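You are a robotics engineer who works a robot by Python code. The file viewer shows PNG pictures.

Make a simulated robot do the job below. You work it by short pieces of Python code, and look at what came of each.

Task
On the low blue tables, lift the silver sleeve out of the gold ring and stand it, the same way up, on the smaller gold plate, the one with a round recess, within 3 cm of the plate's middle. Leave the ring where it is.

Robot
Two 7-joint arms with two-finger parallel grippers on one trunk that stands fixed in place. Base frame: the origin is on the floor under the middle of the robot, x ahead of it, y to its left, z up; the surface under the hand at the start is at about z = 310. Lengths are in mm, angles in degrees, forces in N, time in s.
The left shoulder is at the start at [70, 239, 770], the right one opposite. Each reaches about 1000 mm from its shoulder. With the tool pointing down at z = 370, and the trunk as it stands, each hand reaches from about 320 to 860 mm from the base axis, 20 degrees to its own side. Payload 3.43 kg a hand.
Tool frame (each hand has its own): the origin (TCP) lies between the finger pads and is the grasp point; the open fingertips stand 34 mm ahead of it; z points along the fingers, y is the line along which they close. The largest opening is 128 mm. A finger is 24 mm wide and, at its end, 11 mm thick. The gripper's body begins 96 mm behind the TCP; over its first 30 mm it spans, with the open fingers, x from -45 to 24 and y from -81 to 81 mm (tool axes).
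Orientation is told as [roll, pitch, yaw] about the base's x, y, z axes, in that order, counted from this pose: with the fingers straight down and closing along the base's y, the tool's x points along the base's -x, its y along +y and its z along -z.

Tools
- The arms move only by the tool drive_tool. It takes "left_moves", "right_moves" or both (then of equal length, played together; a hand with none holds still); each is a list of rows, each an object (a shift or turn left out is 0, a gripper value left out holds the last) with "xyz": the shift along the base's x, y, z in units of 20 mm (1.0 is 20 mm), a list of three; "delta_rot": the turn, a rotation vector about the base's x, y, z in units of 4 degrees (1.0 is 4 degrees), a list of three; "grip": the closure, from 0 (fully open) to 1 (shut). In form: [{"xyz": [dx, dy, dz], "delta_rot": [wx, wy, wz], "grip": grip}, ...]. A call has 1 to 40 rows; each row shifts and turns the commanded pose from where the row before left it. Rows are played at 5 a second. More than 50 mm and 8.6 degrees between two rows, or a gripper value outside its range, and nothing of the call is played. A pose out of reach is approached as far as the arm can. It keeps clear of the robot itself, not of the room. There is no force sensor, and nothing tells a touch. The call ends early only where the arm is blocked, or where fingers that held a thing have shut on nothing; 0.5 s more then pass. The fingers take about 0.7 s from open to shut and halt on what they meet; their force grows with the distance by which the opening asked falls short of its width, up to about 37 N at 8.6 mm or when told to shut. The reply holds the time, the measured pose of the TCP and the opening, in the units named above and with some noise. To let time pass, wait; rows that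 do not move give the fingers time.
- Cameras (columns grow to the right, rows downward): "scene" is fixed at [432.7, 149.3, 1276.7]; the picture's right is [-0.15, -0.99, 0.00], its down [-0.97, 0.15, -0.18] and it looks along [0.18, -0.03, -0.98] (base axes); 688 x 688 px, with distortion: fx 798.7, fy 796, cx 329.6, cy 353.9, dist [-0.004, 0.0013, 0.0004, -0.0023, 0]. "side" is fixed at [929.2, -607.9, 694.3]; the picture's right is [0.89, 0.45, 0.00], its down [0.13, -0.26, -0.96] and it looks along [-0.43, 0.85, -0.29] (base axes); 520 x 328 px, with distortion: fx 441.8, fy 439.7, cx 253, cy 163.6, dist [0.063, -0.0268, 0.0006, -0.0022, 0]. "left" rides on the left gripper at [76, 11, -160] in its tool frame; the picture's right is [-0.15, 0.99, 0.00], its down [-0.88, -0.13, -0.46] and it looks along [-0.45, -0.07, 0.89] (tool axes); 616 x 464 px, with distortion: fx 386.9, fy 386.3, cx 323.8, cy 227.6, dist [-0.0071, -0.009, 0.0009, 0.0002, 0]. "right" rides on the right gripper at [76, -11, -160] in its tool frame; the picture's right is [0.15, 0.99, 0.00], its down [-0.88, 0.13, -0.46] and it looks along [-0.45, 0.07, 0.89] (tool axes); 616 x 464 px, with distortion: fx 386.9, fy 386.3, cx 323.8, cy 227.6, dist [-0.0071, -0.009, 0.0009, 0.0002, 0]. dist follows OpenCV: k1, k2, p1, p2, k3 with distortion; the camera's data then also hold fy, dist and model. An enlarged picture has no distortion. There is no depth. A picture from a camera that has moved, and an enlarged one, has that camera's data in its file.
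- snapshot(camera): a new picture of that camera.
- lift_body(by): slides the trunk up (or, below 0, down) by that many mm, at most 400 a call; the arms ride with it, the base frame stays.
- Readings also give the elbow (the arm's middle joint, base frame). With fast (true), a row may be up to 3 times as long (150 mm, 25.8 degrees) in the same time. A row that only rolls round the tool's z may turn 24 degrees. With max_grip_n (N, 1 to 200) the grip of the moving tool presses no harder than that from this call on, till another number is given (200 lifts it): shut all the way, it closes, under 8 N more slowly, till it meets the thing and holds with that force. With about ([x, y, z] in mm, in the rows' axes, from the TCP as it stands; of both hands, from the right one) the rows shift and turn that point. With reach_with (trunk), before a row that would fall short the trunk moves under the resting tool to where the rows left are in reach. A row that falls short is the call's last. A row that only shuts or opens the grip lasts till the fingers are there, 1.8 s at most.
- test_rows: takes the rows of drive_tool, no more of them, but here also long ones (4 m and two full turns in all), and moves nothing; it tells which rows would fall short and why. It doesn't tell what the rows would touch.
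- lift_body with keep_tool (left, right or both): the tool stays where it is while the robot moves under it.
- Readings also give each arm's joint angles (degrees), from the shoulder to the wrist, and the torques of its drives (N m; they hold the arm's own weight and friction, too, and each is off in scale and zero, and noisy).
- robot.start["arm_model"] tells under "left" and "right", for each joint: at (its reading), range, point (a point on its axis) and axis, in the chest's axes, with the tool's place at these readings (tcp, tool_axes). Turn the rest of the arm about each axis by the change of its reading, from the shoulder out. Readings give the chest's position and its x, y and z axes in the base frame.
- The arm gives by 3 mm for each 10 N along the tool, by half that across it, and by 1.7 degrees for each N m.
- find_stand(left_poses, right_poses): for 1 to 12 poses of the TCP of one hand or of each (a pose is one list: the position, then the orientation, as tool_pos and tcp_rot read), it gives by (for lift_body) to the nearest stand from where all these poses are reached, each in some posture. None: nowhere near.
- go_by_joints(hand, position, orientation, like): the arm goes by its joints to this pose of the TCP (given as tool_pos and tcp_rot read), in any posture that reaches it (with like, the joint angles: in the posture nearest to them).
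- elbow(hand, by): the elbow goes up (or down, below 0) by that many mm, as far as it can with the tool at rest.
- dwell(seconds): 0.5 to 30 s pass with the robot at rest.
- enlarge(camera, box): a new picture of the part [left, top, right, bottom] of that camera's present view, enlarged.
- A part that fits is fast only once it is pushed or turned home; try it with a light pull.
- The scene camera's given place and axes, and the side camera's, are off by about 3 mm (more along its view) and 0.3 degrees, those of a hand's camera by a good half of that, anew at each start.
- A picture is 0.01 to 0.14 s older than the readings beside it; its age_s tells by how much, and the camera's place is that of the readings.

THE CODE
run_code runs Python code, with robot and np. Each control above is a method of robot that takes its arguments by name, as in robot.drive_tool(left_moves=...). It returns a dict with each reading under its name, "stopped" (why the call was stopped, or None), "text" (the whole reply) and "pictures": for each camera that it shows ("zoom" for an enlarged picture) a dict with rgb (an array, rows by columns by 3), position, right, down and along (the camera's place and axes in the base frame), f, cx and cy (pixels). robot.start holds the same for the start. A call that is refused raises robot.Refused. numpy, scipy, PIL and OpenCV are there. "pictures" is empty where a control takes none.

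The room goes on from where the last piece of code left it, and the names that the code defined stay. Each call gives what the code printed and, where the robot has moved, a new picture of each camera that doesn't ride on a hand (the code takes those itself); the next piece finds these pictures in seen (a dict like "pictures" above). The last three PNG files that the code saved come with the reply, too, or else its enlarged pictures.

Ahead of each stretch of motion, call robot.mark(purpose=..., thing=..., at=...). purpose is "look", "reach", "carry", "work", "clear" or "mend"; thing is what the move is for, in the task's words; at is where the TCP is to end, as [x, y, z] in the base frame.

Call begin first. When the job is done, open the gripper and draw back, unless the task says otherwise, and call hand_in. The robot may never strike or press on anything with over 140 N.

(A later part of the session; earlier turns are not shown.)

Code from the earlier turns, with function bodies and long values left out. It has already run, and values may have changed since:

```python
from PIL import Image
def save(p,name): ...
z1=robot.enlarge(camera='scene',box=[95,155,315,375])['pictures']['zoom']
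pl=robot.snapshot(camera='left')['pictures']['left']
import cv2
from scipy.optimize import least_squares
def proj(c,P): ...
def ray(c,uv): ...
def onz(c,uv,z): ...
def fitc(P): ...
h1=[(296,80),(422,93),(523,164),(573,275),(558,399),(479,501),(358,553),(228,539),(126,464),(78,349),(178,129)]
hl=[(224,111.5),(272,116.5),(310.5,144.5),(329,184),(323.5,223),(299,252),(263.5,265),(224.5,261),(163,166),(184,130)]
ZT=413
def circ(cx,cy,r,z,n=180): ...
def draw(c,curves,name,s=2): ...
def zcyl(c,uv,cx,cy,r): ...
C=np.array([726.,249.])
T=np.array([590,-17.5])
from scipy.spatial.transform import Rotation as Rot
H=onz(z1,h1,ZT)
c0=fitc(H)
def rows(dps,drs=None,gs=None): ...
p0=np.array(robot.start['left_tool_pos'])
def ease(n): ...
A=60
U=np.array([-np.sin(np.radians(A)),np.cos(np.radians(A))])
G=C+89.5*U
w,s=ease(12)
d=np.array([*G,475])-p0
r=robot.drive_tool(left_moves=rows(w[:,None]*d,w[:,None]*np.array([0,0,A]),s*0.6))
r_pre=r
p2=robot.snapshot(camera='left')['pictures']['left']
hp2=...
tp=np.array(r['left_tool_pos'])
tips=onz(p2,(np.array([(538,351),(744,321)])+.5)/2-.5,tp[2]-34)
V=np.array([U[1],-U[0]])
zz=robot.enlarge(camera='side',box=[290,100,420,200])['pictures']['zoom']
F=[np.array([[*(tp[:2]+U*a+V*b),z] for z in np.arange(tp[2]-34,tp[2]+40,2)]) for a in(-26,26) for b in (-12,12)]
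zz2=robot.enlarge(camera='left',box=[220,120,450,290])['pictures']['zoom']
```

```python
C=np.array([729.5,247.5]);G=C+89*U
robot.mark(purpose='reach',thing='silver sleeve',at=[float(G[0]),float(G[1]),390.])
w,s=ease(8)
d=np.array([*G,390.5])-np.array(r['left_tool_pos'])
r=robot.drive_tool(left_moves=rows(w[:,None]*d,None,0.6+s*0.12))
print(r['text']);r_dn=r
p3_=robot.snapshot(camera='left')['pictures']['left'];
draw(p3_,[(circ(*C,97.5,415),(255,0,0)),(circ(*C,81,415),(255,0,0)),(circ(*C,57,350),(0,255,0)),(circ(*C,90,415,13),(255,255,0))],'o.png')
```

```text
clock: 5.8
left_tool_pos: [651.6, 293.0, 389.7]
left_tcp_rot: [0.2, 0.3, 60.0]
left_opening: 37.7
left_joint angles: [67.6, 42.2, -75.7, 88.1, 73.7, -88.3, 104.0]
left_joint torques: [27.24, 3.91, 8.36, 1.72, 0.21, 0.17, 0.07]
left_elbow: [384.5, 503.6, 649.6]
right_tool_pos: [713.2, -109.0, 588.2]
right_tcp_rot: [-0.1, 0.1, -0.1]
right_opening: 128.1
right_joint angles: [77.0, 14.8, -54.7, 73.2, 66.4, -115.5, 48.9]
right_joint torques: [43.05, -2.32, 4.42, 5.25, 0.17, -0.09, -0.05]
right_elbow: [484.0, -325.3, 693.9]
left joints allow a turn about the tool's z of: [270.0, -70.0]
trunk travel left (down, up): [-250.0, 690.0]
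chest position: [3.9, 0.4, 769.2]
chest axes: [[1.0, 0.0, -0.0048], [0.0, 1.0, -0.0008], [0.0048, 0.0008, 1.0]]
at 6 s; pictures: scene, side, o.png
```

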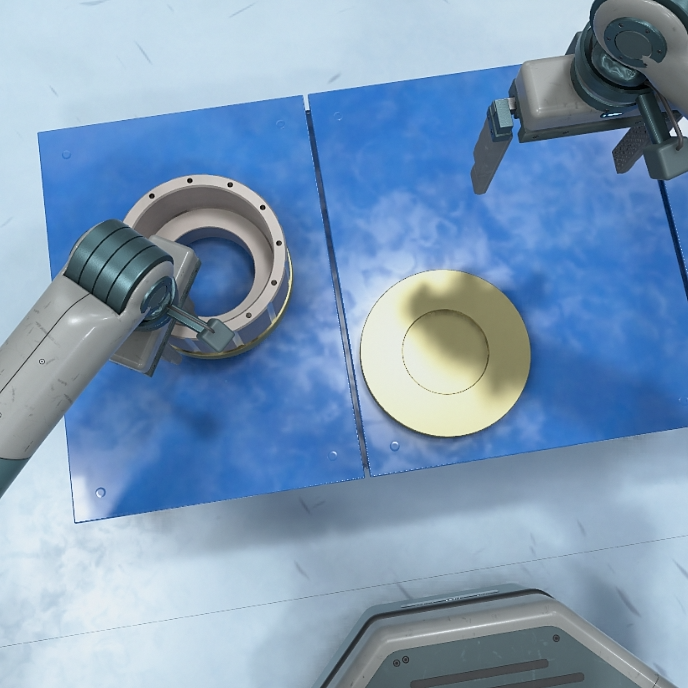

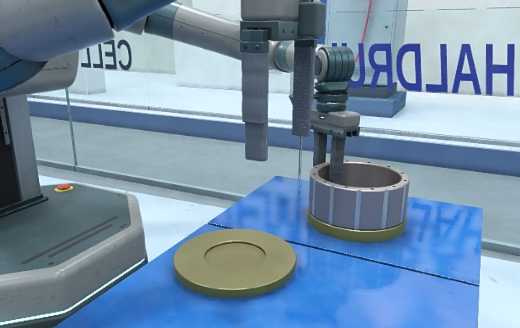

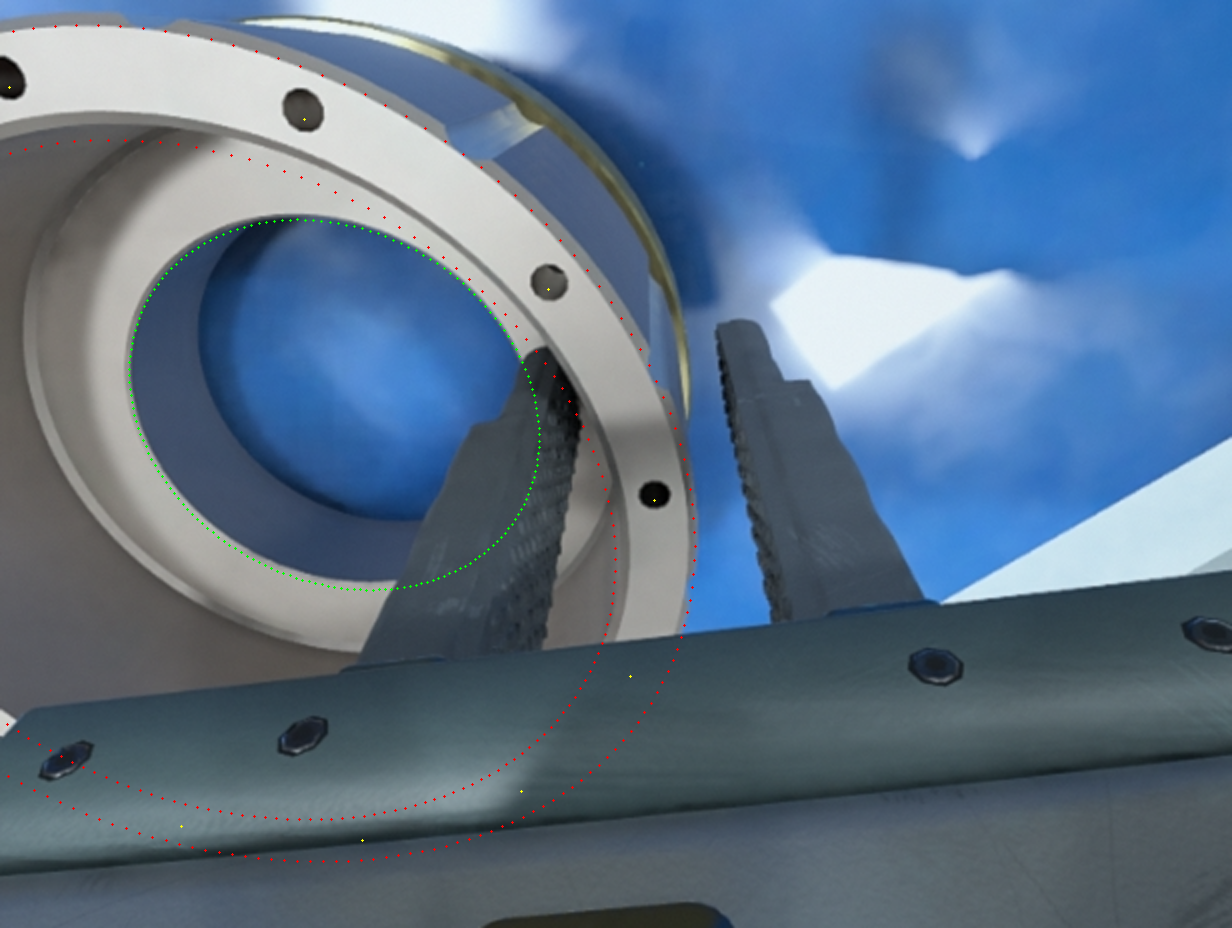

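```python
r=robot.drive_tool(left_moves=[{'grip':1.0}]);r_g=r
print(r['text'])
pg=robot.snapshot(camera='left')['pictures']['left'];save(pg,'pg.png')
sg=robot.enlarge(camera='side',box=[280,130,440,255])['pictures']['zoom'];draw(sg,[],'sg.png')
cg=robot.enlarge(camera='scene',box=[95,155,315,375])['pictures']['zoom'];save(cg,'cg.png')
```

```text
clock: 6.4
left_tool_pos: [650.4, 291.9, 390.7]
left_tcp_rot: [-0.1, 0.2, 60.1]
left_opening: 15.5
left_joint angles: [67.7, 42.3, -75.8, 88.4, 73.7, -88.2, 104.3]
left_joint torques: [26.98, 3.09, 9.33, 2.23, 0.13, 0.19, -0.09]
left_elbow: [384.5, 503.6, 649.6]
right_tool_pos: [713.2, -108.8, 588.3]
right_tcp_rot: [-0.1, 0.1, -0.1]
right_opening: 128.1
right_joint angles: [77.0, 14.8, -54.6, 73.2, 66.4, -115.6, 48.9]
right_joint torques: [42.54, -1.99, 4.22, 5.7, 0.09, -0.04, -0.04]
right_elbow: [485.4, -323.3, 690.9]
left joints allow a turn about the tool's z of: [270.0, -70.0]
trunk travel left (down, up): [-250.0, 690.0]
chest position: [4.0, 0.5, 769.1]
chest axes: [[1.0, 0.0001, -0.0049], [-0.0001, 1.0, -0.0009], [0.0049, 0.0009, 1.0]]
at 6 s; pictures: scene, side, pg.png, sg.png, cg.png
```

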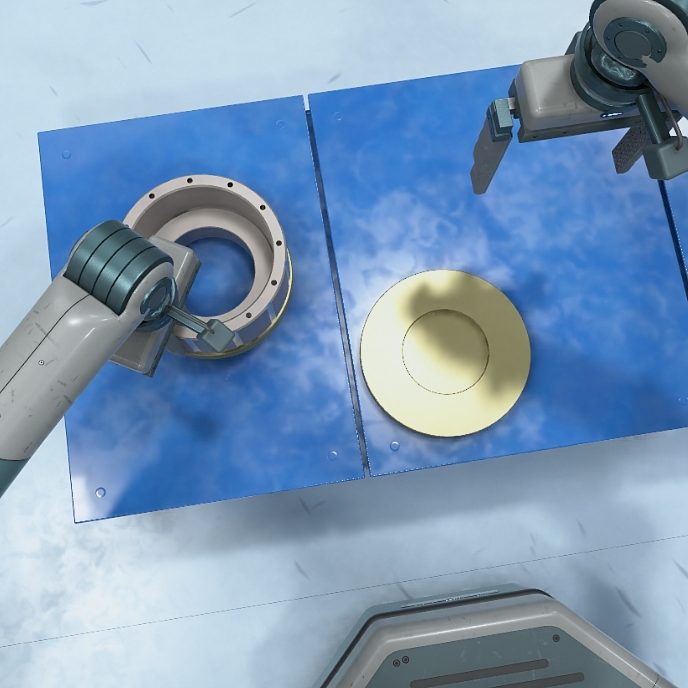

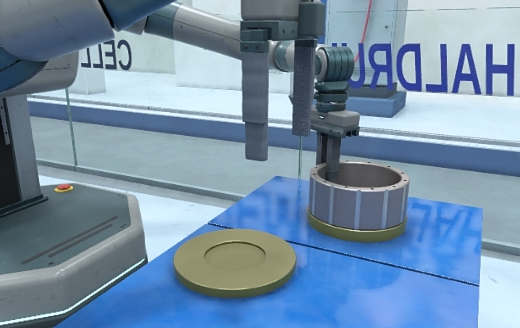

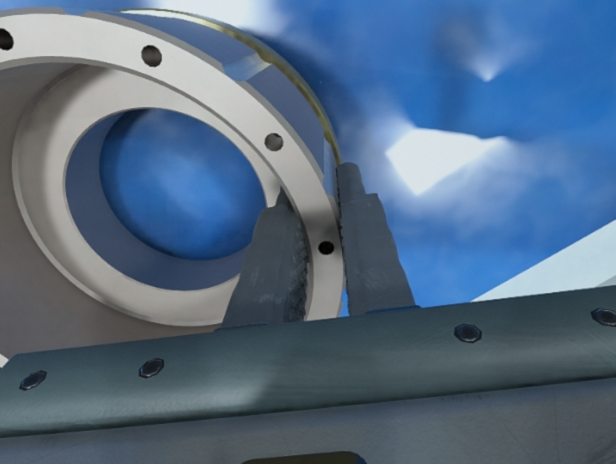

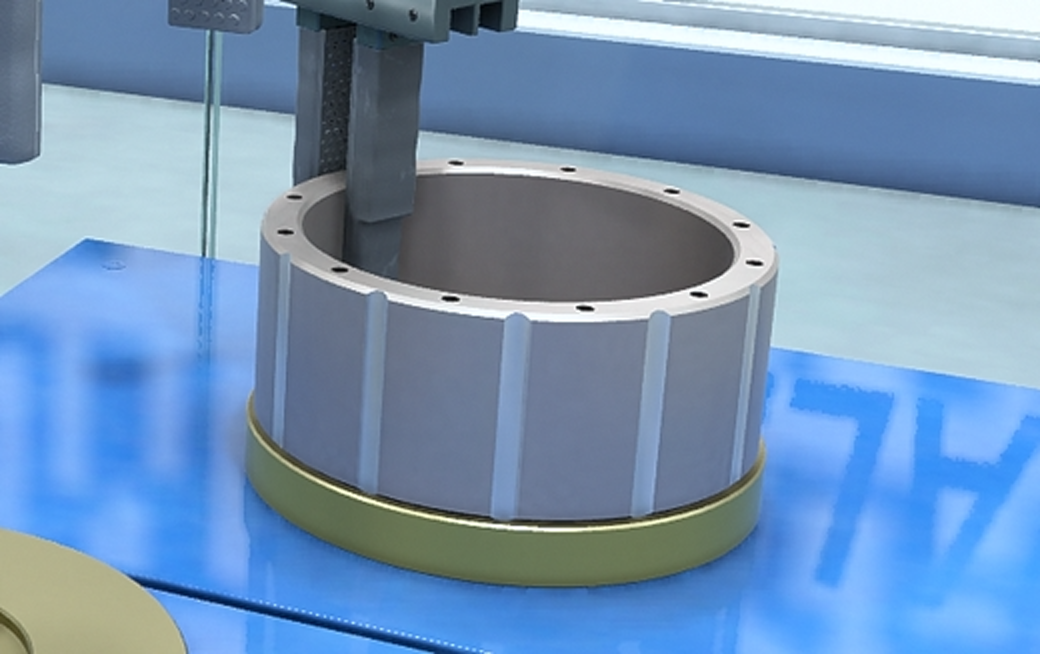

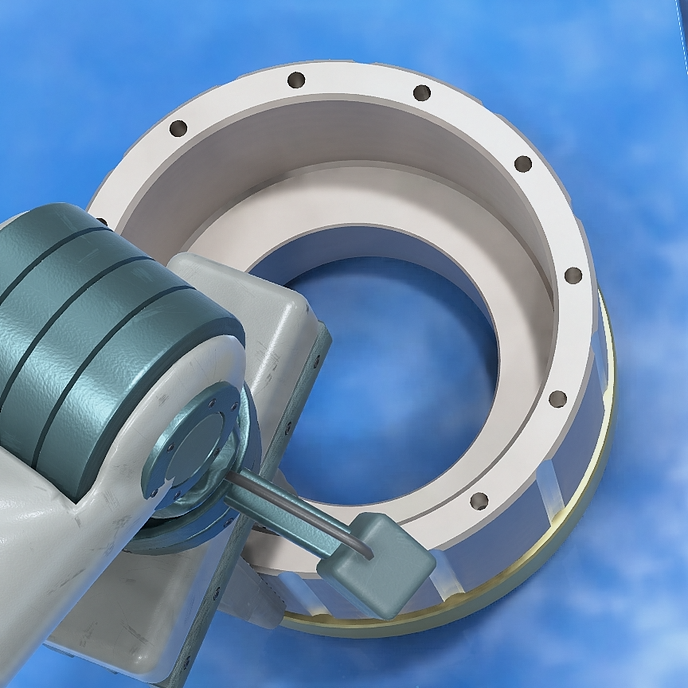

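```python
GT=T+89*U
robot.mark(purpose='carry',thing='silver sleeve',at=[float(GT[0]),float(GT[1]),399.])
w,s=ease(5)
r=robot.drive_tool(left_moves=rows(w[:,None]*np.array([0,0,12.])));r_l1=r
print(r['text'])
def look(n):
    p=robot.snapshot(camera='left')['pictures']['left'];save(p,f'p{n}.png')
    s_=robot.enlarge(camera='side',box=[280,130,440,255])['pictures']['zoom'];draw(s_,[],f's{n}.png')
    c=robot.enlarge(camera='scene',box=[95,155,315,375])['pictures']['zoom'];save(c,f'c{n}.png')
    return p,s_,c
L1=look('l1')
```

```text
clock: 7.7
left_tool_pos: [652.0, 291.9, 393.0]
left_tcp_rot: [1.0, 0.2, 59.9]
left_opening: 15.6
left_joint angles: [68.3, 41.9, -75.8, 88.0, 74.1, -89.5, 104.3]
left_joint torques: [37.1, 4.34, 14.42, 3.45, 0.63, -0.94, -0.03]
left_elbow: [390.8, 504.7, 649.8]
right_tool_pos: [713.9, -108.7, 587.9]
right_tcp_rot: [-0.1, 0.2, -0.1]
right_opening: 128.1
right_joint angles: [77.1, 14.8, -54.6, 73.4, 66.5, -115.7, 49.1]
right_joint torques: [42.26, -1.33, 4.27, 5.83, 0.1, -0.09, 0.01]
right_elbow: [482.9, -324.1, 692.4]
left joints allow a turn about the tool's z of: [270.0, -70.0]
trunk travel left (down, up): [-250.0, 690.0]
chest position: [5.4, -0.4, 769.2]
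chest axes: [[1.0, -0.0004, -0.0071], [0.0003, 1.0, -0.0015], [0.0071, 0.0015, 1.0]]
at 8 s; pictures: scene, side, pl1.png, sl1.png, cl1.png
```

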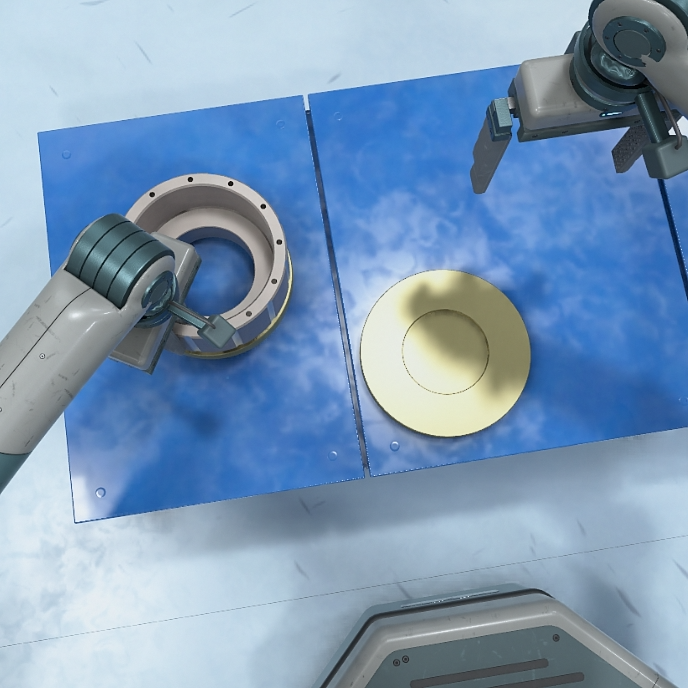

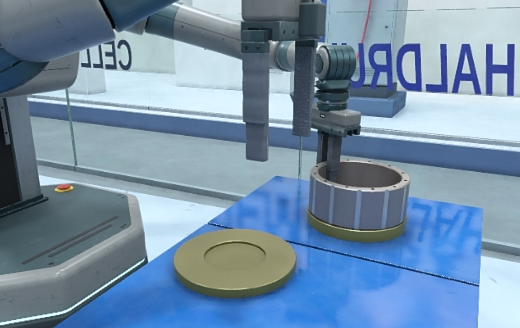

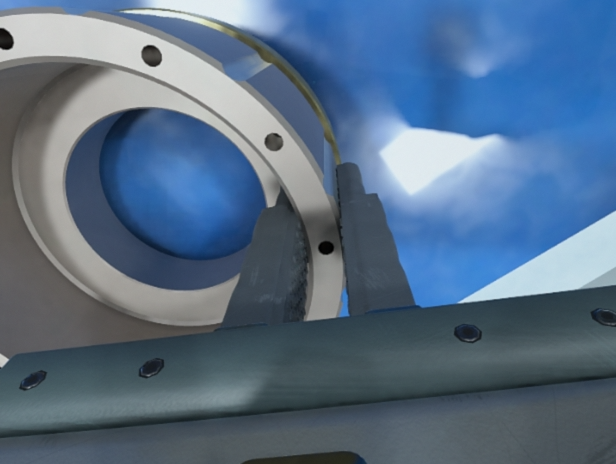

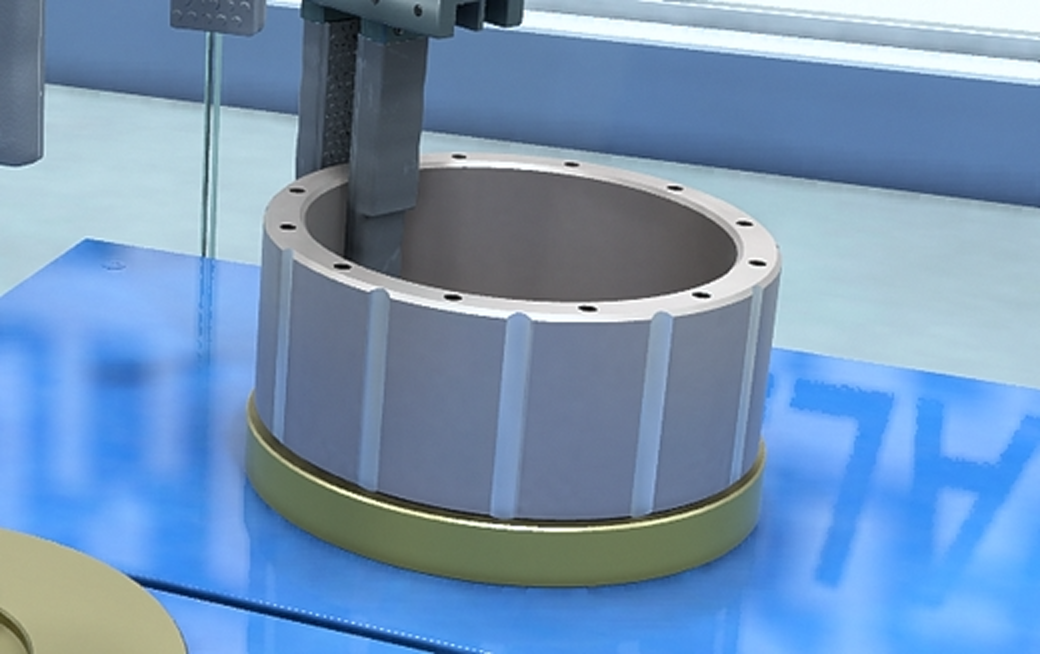

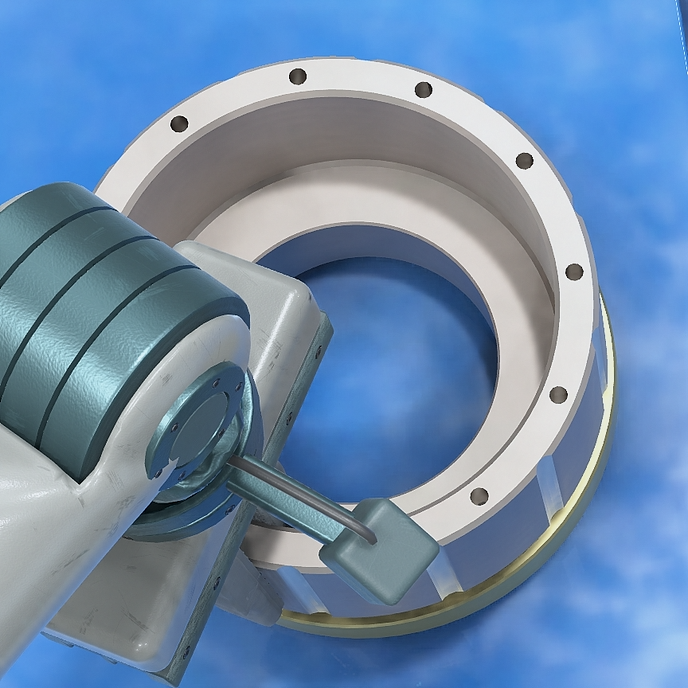

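```python
am=robot.start['arm_model']['left']
def fk(rd):
    q=np.array(rd['left_joint angles'])-am['at']
    P=np.array(am['point'],float);Ax=np.array(am['axis'],float);t=np.array(am['tcp'],float);TA=np.array(am['tool_axes'])
    for i in range(7):
        R=Rot.from_rotvec(Ax[i]*np.radians(q[i]))
        o=P[i].copy()
        P[i+1:]=R.apply(P[i+1:]-o)+o if i<6 else P[i+1:]
        if i<6: Ax[i+1:]=R.apply(Ax[i+1:])
        t=R.apply(t-o)+o;TA=R.apply(TA)
    Rc=np.array(rd['chest axes']).T;pc=np.array(rd['chest position'])
    return P@Rc.T+pc,Ax@Rc.T,Rc@t+pc,TA@Rc.T
def JT(rd):
    P,Ax,t,_=fk(rd);return np.c_[np.cross(Ax,(t-P)/1000),Ax]
np.set_printoptions(suppress=True,precision=3,linewidth=150)
for x in (robot.start,r_pre,r_dn,r_g,r_l1): print(fk(x)[2],x['left_tool_pos'],fk(x)[3][2],x['left_joint torques'])
J=JT(r_l1);print(J)
U3=np.r_[U,0];V3=np.r_[V,0]
def wrench(rd,ref):
    dt=np.array(rd['left_joint torques'])-ref;J=JT(rd)
    Wt=1/np.array([.6,.6,.6,.4,.08,.08,.08])
    B=np.zeros((6,6));B[:3,0]=U3;B[:3,1]=V3;B[2,2]=1;B[3:,3]=U3;B[3:,4]=V3;B[5,5]=1
    for cols in ([2,4],[0,2,4],[0,1,2,3,4,5]):
        M=J@B[:,cols];x=np.linalg.lstsq(M*Wt[:,None],dt*Wt,rcond=None)[0];print(cols,x,'res',dt-M@x)
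ref=(np.array(r_dn['left_joint torques'])+r_g['left_joint torques'])/2
wrench(r_l1,ref)
```

```text
[655.042 343.701 646.053] [658.5, 345.1, 641.6] [ 0.004 -0.    -1.   ] [27.15, 1.46, 7.96, 1.25, 0.13, 0.05, -0.03]
[645.244 290.547 479.378] [647.6, 292.8, 477.8] [ 0.001  0.    -1.   ] [26.79, 2.68, 9.32, 1.57, 0.18, -0.06, 0.07]
[649.621 292.016 393.063] [651.6, 293.0, 389.7] [ 0.    -0.001 -1.   ] [27.24, 3.91, 8.36, 1.72, 0.21, 0.17, 0.07]
[649.283 291.597 393.789] [650.4, 291.9, 390.7] [ 0.003 -0.002 -1.   ] [26.98, 3.09, 9.33, 2.23, 0.13, 0.19, -0.09]
[650.349 290.114 397.602] [652.0, 291.9, 393.0] [-0.011  0.007 -1.   ] [37.1, 4.34, 14.42, 3.45, 0.63, -0.94, -0.03]
[[ 0.372  0.     0.579 -0.    -1.     0.001]
 [-0.048  0.675  0.019  0.372  0.     0.928]
 [ 0.234 -0.097  0.35  -0.691 -0.667  0.277]
 [-0.156 -0.302  0.091 -0.208 -0.183 -0.961]
 [-0.165 -0.169  0.001 -0.716  0.698  0.022]
 [ 0.169 -0.165 -0.003 -0.698 -0.716  0.003]
 [-0.     0.     0.     0.011 -0.007  1.   ]]
[2, 4] [18.974  1.137] res [-0.004  0.266 -0.023  0.039  0.168  0.044 -0.019]
[0, 2, 4] [ 0.764 19.074  0.956] res [ 0.026  0.008 -0.034 -0.006  0.168  0.043 -0.019]
[0, 1, 2, 3, 4, 5] [ 0.763  0.136 19.139  0.205  0.957 -0.017] res [ 0.067  0.013 -0.11  -0.     0.001  0.001  0.   ]
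at 8 s; pictures: none, as the robot has not moved
```

```python
def blob(c,uv,rad):
    g=np.asarray(c['rgb']).astype(float).mean(2);u,v=uv
    m=(g<105).astype(np.uint8);n,lab,st,ce=cv2.connectedComponentsWithStats(m)
    ok=[i for i in range(1,n) if 4<st[i,4]<600 and st[i,2]<30 and st[i,3]<30]
    if not ok: return None
    dd=np.linalg.norm(ce[ok]-[u,v],axis=1);i=ok[dd.argmin()]
    if dd.min()>rad: return None
    mk=cv2.dilate((lab==i).astype(np.uint8),np.ones((3,3),np.uint8))>0
    wv=np.clip((170-g)/70,0,1)*mk;yy,xx=np.indices(g.shape)
    return np.array([(wv*xx).sum(),(wv*yy).sum()])/wv.sum()
HO=circ(*C,90,415,13)[:12];CT=np.array([*C,415.])
refs=[]
for c in (sg,cg):
    P=[]
    for h in HO:
        b=blob(c,proj(c,h)[0],16 if c is sg else 22)
        if b is not None: P.append(onz(c,b,412 if c is sg else 415)[0])
    refs.append(np.array(P));print(len(P))
def sleevepose(cams,x0=np.zeros(6),rad=9):
    tr=lambda x,P:Rot.from_rotvec(np.radians(x[3:])).apply(P-CT)+CT+x[:3]
    obs=[]
    for c,P in zip(cams,refs):
        for p in P:
            b=blob(c,proj(c,tr(x0,p))[0],rad)
            if b is not None: obs.append((c,p,b))
    f=lambda x:np.concatenate([proj(c,tr(x,p))[0]-b for c,p,b in obs])
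    s=least_squares(f,x0,loss='soft_l1',f_scale=.5);x=s.x
    print('n',len(obs),'rms',np.std(s.fun),'shift',x[:3],'tilt V',x[3:]@V3,'tilt U',x[3:]@U3,'yaw',x[5])
    for nm,p in (('near',CT+97*U3-[0,0,83]),('far',CT-97*U3-[0,0,83]),('tcp',CT+89*U3-[0,0,25])):
        d=tr(x,p)-p;print(nm,'U %.2f V %.2f z %.2f'%(d@U3,d@V3,d[2]))
    return x
x1=sleevepose(L1[1:])
dif=lambda a,b:np.clip(128+3*(np.asarray(a['rgb']).astype(float)-b['rgb']),0,255).astype(np.uint8)
Image.fromarray(dif(L1[2],cg)).save('d1.png');Image.fromarray(dif(L1[0],pg)).save('d2.png')
zz=robot.enlarge(camera='side',box=[298,195,358,235])['pictures']['zoom'];draw(zz,[],'o.png')
```

```text
11
9
n 18 rms 0.16873442182043372 shift [ 1.086 -0.696  1.711] tilt V 1.0529577190058703 tilt U -0.08736120932125992 yaw -0.0767092312670521
near U 0.22 V 0.20 z 3.51
far U 0.25 V -0.06 z -0.06
tcp U -0.84 V 0.10 z 3.35
at 8 s; pictures: d1.png, d2.png, o.png
```

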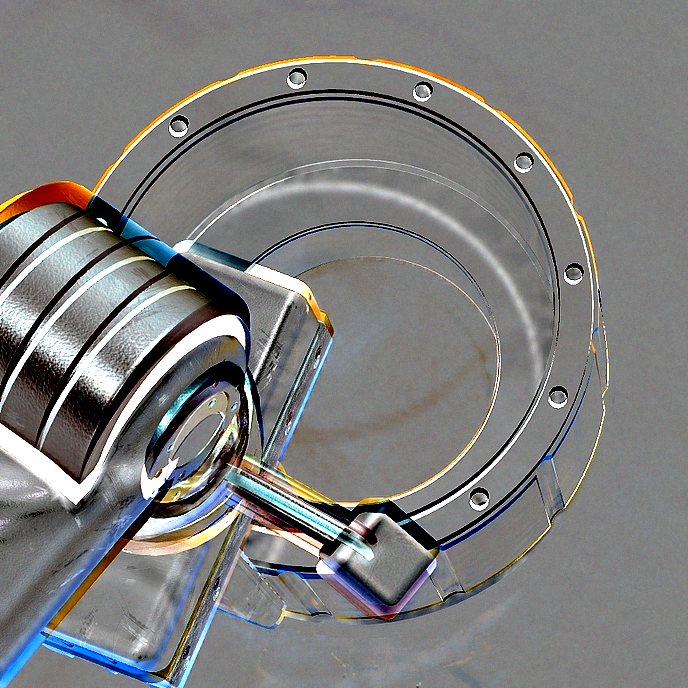

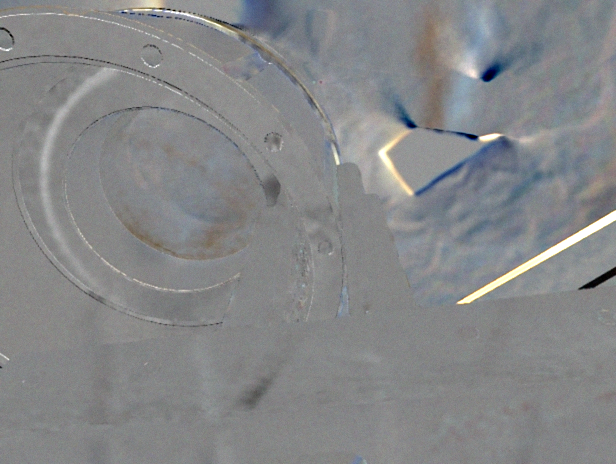

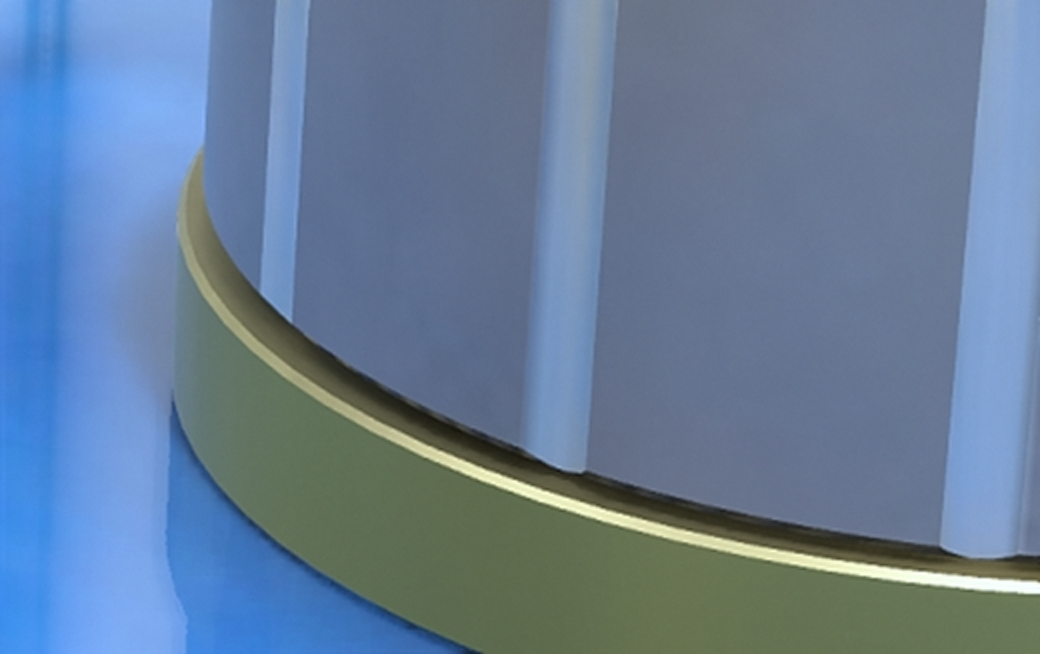

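```python
w,s=ease(5)
r=robot.drive_tool(left_moves=rows(w[:,None]*np.array([0,0,2.]),w[:,None]*(-3*V3)));r_l2=r
print(r['text'][:330])
L2=look('l2');x2=sleevepose(L2[1:],x1);wrench(r,ref)
Image.fromarray(dif(L2[0],pg)).save('d2.png')
```

```text
clock: 9.3
left_tool_pos: [650.1, 292.8, 395.2]
left_tcp_rot: [0.6, 0.4, 60.0]
left_opening: 16.0
left_joint angles: [68.2, 42.2, -75.5, 88.6, 74.1, -89.5, 104.3]
left_joint torques: [45.41, 3.89, 19.24, 4.28, -0.56, 1.72, 0.06]
left_elbow: [386.3, 504.8, 650.4]
right_tool_pos: [713.3, -109.7, 586.5]
right_tcp_rot: [-0.1, 0.2, -
n 18 rms 0.18201350723877927 shift [0.015 0.121 2.351] tilt V 1.4376191371894809 tilt U -0.019826129517622387 yaw -0.04771712117106588
near U 2.10 V 0.22 z 4.81
far U 2.16 V 0.06 z -0.06
tcp U 0.65 V 0.19 z 4.59
[2, 4] [27.684 -1.723] res [ 0.831  0.188 -0.942 -0.703 -0.321 -0.072  0.072]
[0, 2, 4] [-0.653 27.601 -1.568] res [ 0.804  0.408 -0.932 -0.664 -0.321 -0.071  0.072]
[0, 1, 2, 3, 4, 5] [-2.307  1.425 27.223 -0.003 -1.181  0.069] res [ 0.561  0.107 -0.924 -0.     0.008  0.009  0.003]
at 9 s; pictures: scene, side, sl2.png, cl2.png, d2.png
```

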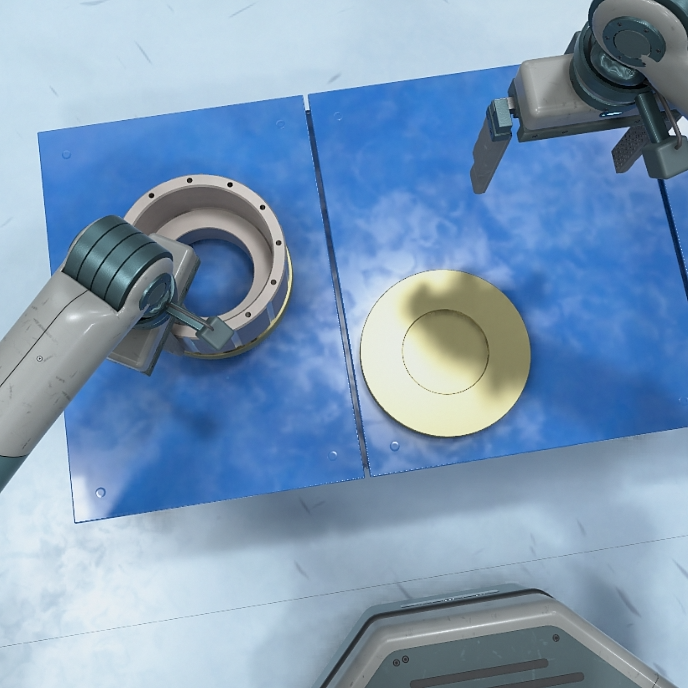

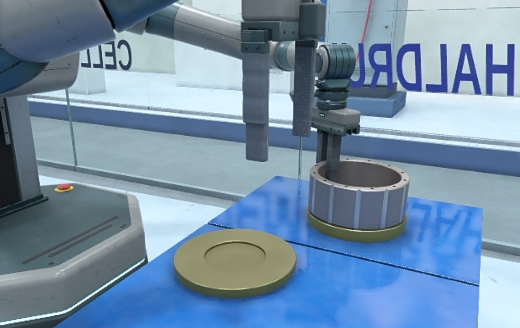

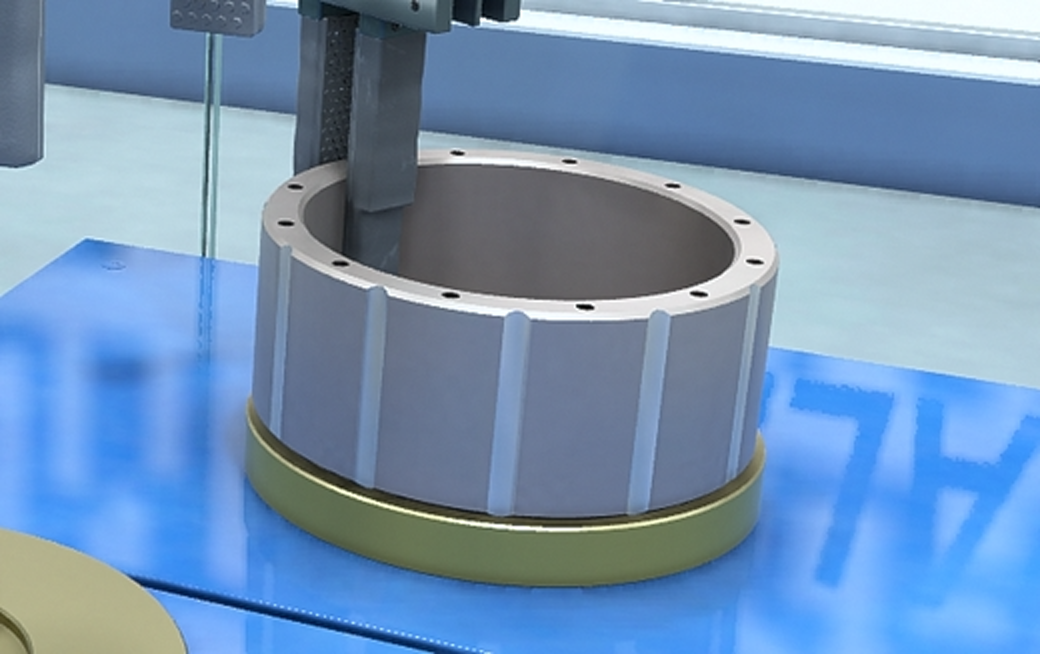

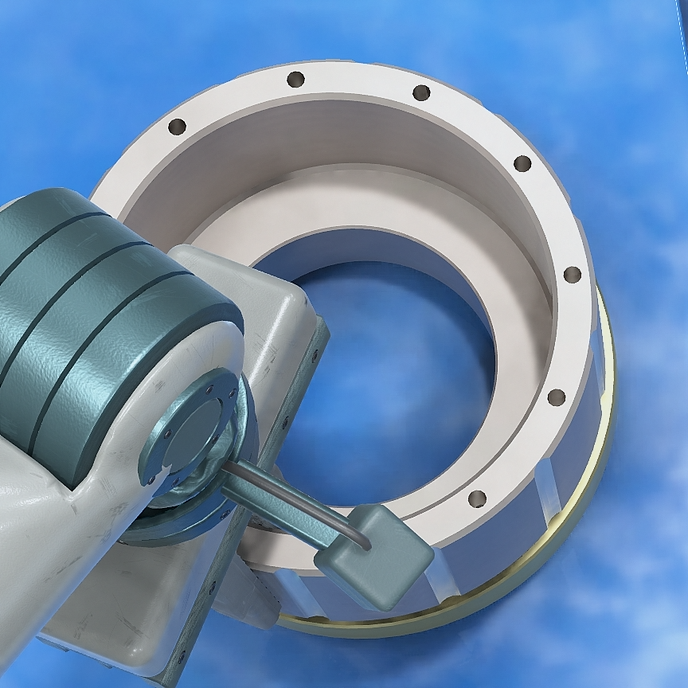

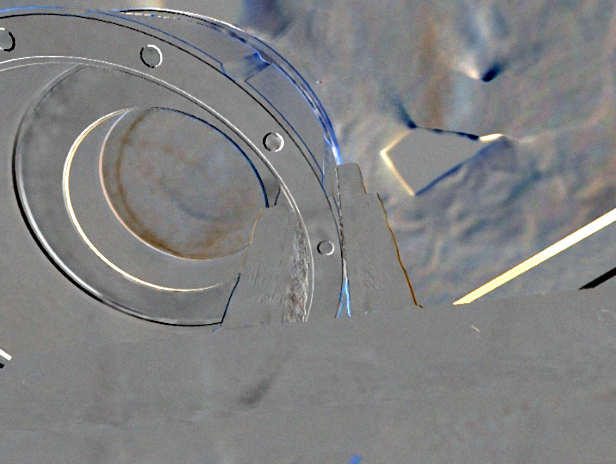

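```python
w,s=ease(5)
r=robot.drive_tool(left_moves=rows(w[:,None]*(np.array([0,0,2.])-0.7*U3),w[:,None]*(-3*V3)));r_l3=r
print(r['text'][:330])
L3=look('l3');x3=sleevepose(L3[1:],x2);wrench(r,ref)
Image.fromarray(dif(L3[0],pg)).save('d2.png')
```

```text
clock: 10.6
left_tool_pos: [651.5, 291.8, 396.8]
left_tcp_rot: [-2.0, 0.2, 59.9]
left_opening: 19.3
left_joint angles: [67.5, 43.6, -74.8, 90.7, 73.2, -87.3, 105.0]
left_joint torques: [44.25, 4.47, 20.1, 5.38, -0.74, 2.56, -0.04]
left_elbow: [380.5, 511.9, 649.8]
right_tool_pos: [713.2, -109.6, 586.4]
right_tcp_rot: [-0.1, 0.2,
n 19 rms 1.1604490762668458 shift [ 1.24  -0.588  3.145] tilt V 1.947373009455847 tilt U -0.3550195054371971 yaw 0.0653830283623768
near U 1.40 V 0.50 z 6.49
far U 1.51 V 0.74 z -0.10
tcp U -0.57 V 0.15 z 6.18
[2, 4] [26.088 -2.297] res [ 0.085  0.901 -0.358  0.281 -0.254 -0.063 -0.029]
[0, 2, 4] [ 2.69  26.416 -2.931] res [ 0.205 -0.003 -0.395  0.111 -0.254 -0.066 -0.029]
[0, 1, 2, 3, 4, 5] [ 2.874 -0.347 26.338 -0.346 -2.975 -0.017] res [ 0.161  0.032 -0.26  -0.     0.002  0.003  0.001]
at 11 s; pictures: scene, side, sl3.png, cl3.png, d2.png
```

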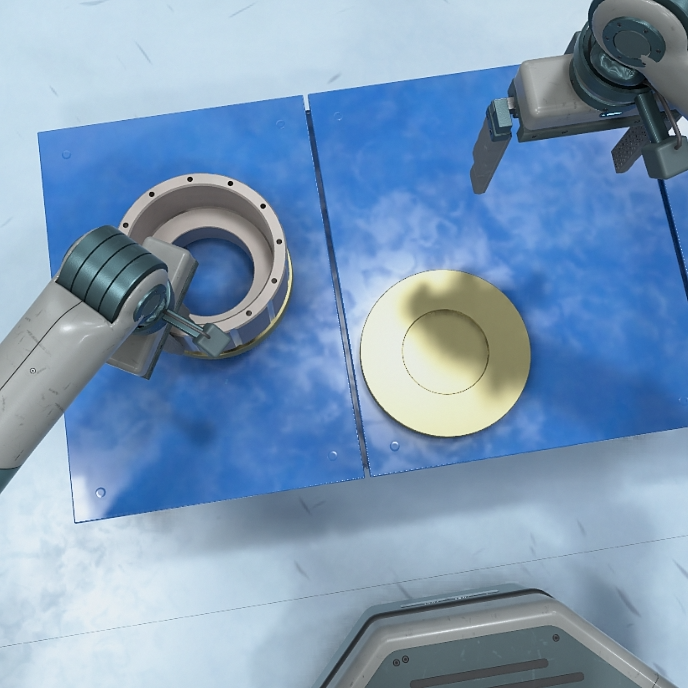

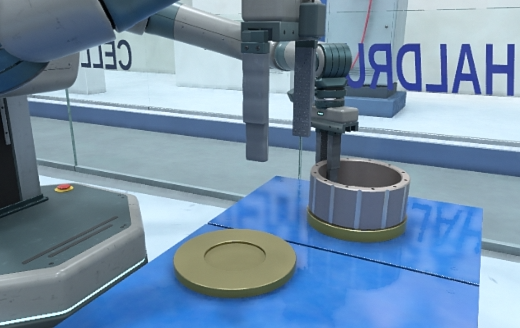

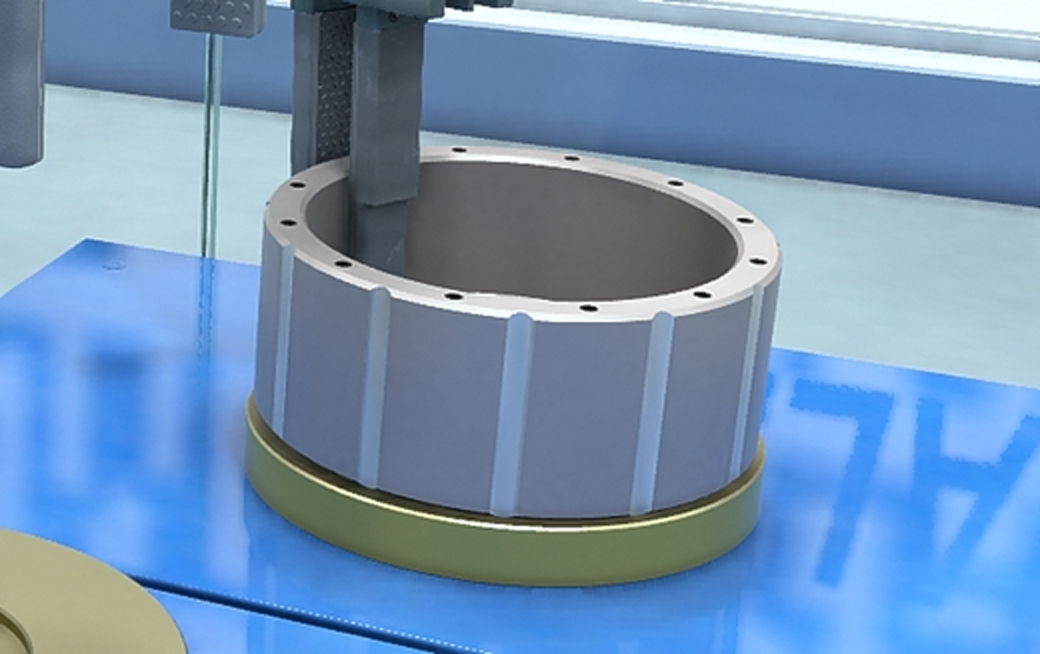

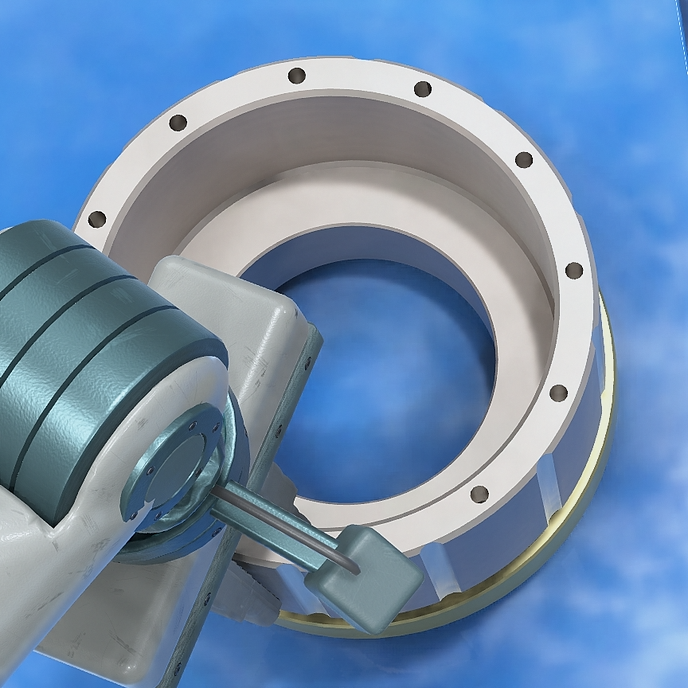

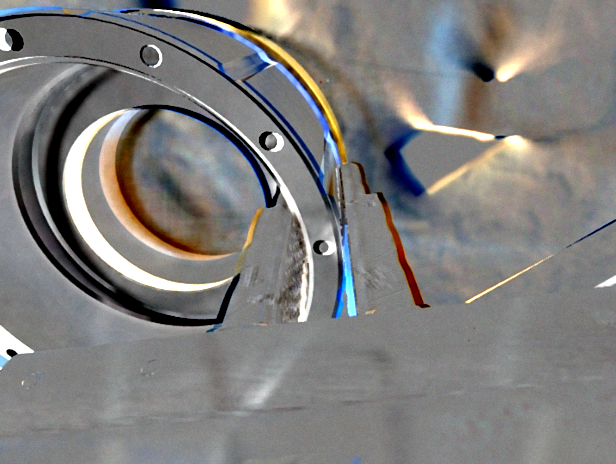

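```python
for yaw in (60,30,15):
    W=np.array([[*G,406],[*G,390],[*G,460],[*C,460],[*C,353],[*C,405],[*T,405],[*T,362],[*T,480],[560,80,520]])
    dr=[6*V3,[0,0,0],[0,0,yaw-60]]+[[0,0,0]]*6
    print(yaw,robot.test_rows(left_moves=rows(np.diff(W,axis=0),dr))['text'])
zf=robot.enlarge(camera='side',box=[215,70,345,170])['pictures']['zoom'];draw(zf,[],'o.png')
zf2=robot.enlarge(camera='scene',box=[440,90,560,210])['pictures']['zoom'];save(zf2,'o2.png')
zf3=robot.enlarge(camera='right',box=[420,170,600,305])['pictures']['zoom'];save(zf3,'o3.png')
```

```text
60 every row is in reach
30 every row is in reach
15 every row is in reach
at 11 s; pictures: scene, side, o.png, o2.png, o3.png
```

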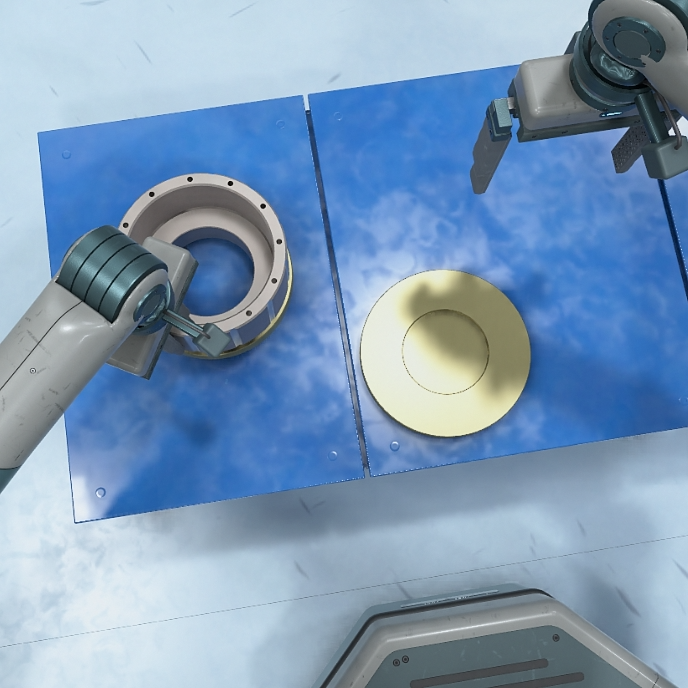

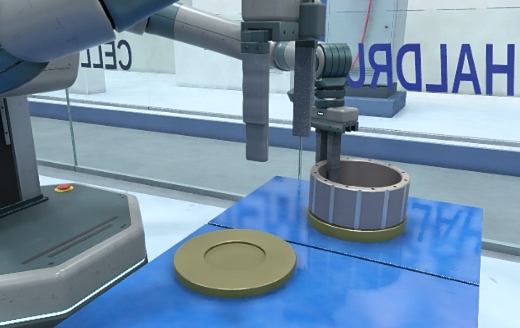

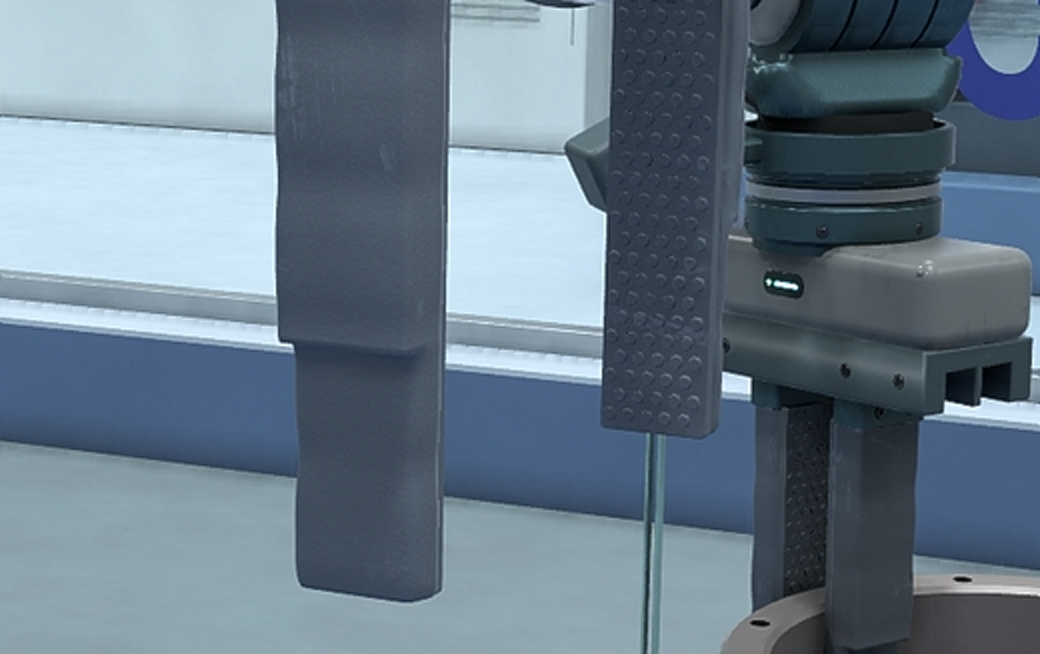

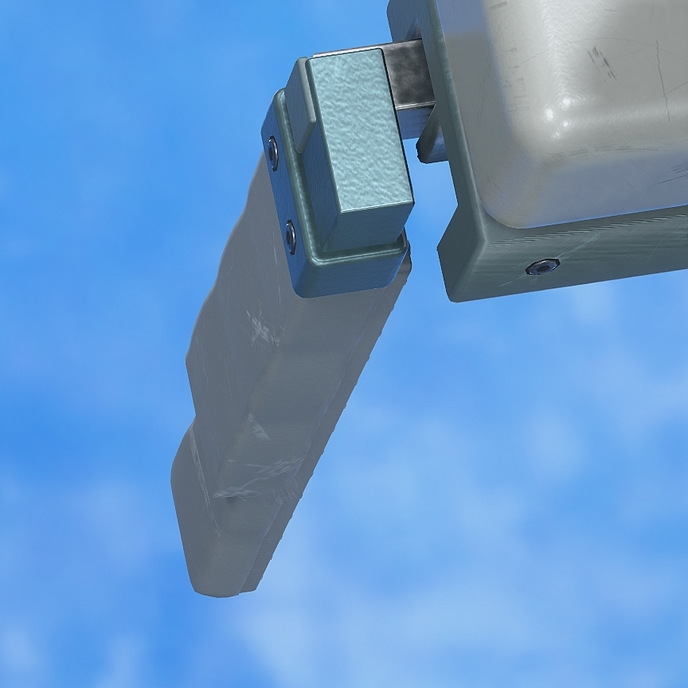

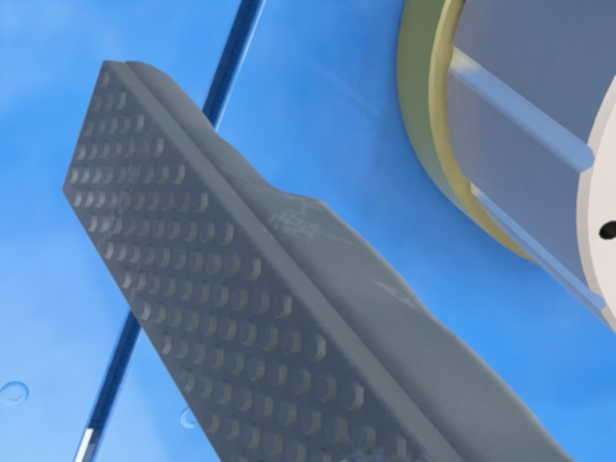

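```python
robot.mark(purpose='mend',thing='silver sleeve',at=[float(G[0]),float(G[1]),390.])
w,s=ease(6)
mv=rows(w[:,None]*(np.array([0,0,-16.])+0.7*U3),w[:,None]*(6*V3))
r=robot.drive_tool(left_moves=mv);print(r['text'][:260],r['stopped'])
r=robot.drive_tool(left_moves=[{'grip':0.68}]);print(r['text'][:260],r['stopped'])
L4=look('l4');x4=sleevepose(L4[1:],np.zeros(6),6)
```

```text
clock: 12.1
left_tool_pos: [652.8, 293.0, 390.7]
left_tcp_rot: [-0.1, 0.0, 59.9]
left_opening: 15.6
left_joint angles: [67.5, 42.1, -75.2, 88.1, 73.4, -88.5, 103.9]
left_joint torques: [27.15, 3.56, 9.96, 1.87, 0.11, 0.35, -0.07]
left_elbow: [384.7, 502.9, 647 None
clock: 12.6
left_tool_pos: [651.5, 292.5, 390.1]
left_tcp_rot: [-0.1, 0.1, 59.9]
left_opening: 41.5
left_joint angles: [67.4, 42.2, -75.2, 88.2, 73.4, -88.4, 103.9]
left_joint torques: [26.08, 3.81, 8.86, 2.25, 0.06, 0.14, 0.0]
left_elbow: [385.3, 504.6, 645.2 None
n 20 rms 1.2215748531547246 shift [ 1.778 -0.163 -0.02 ] tilt V -0.03009358233769973 tilt U 0.017946775651636927 yaw 0.12430633080002831
near U -1.67 V 0.51 z -0.07
far U -1.66 V 0.93 z 0.03
tcp U -1.63 V 0.55 z -0.07
at 13 s; pictures: scene, side, pl4.png, sl4.png, cl4.png
```

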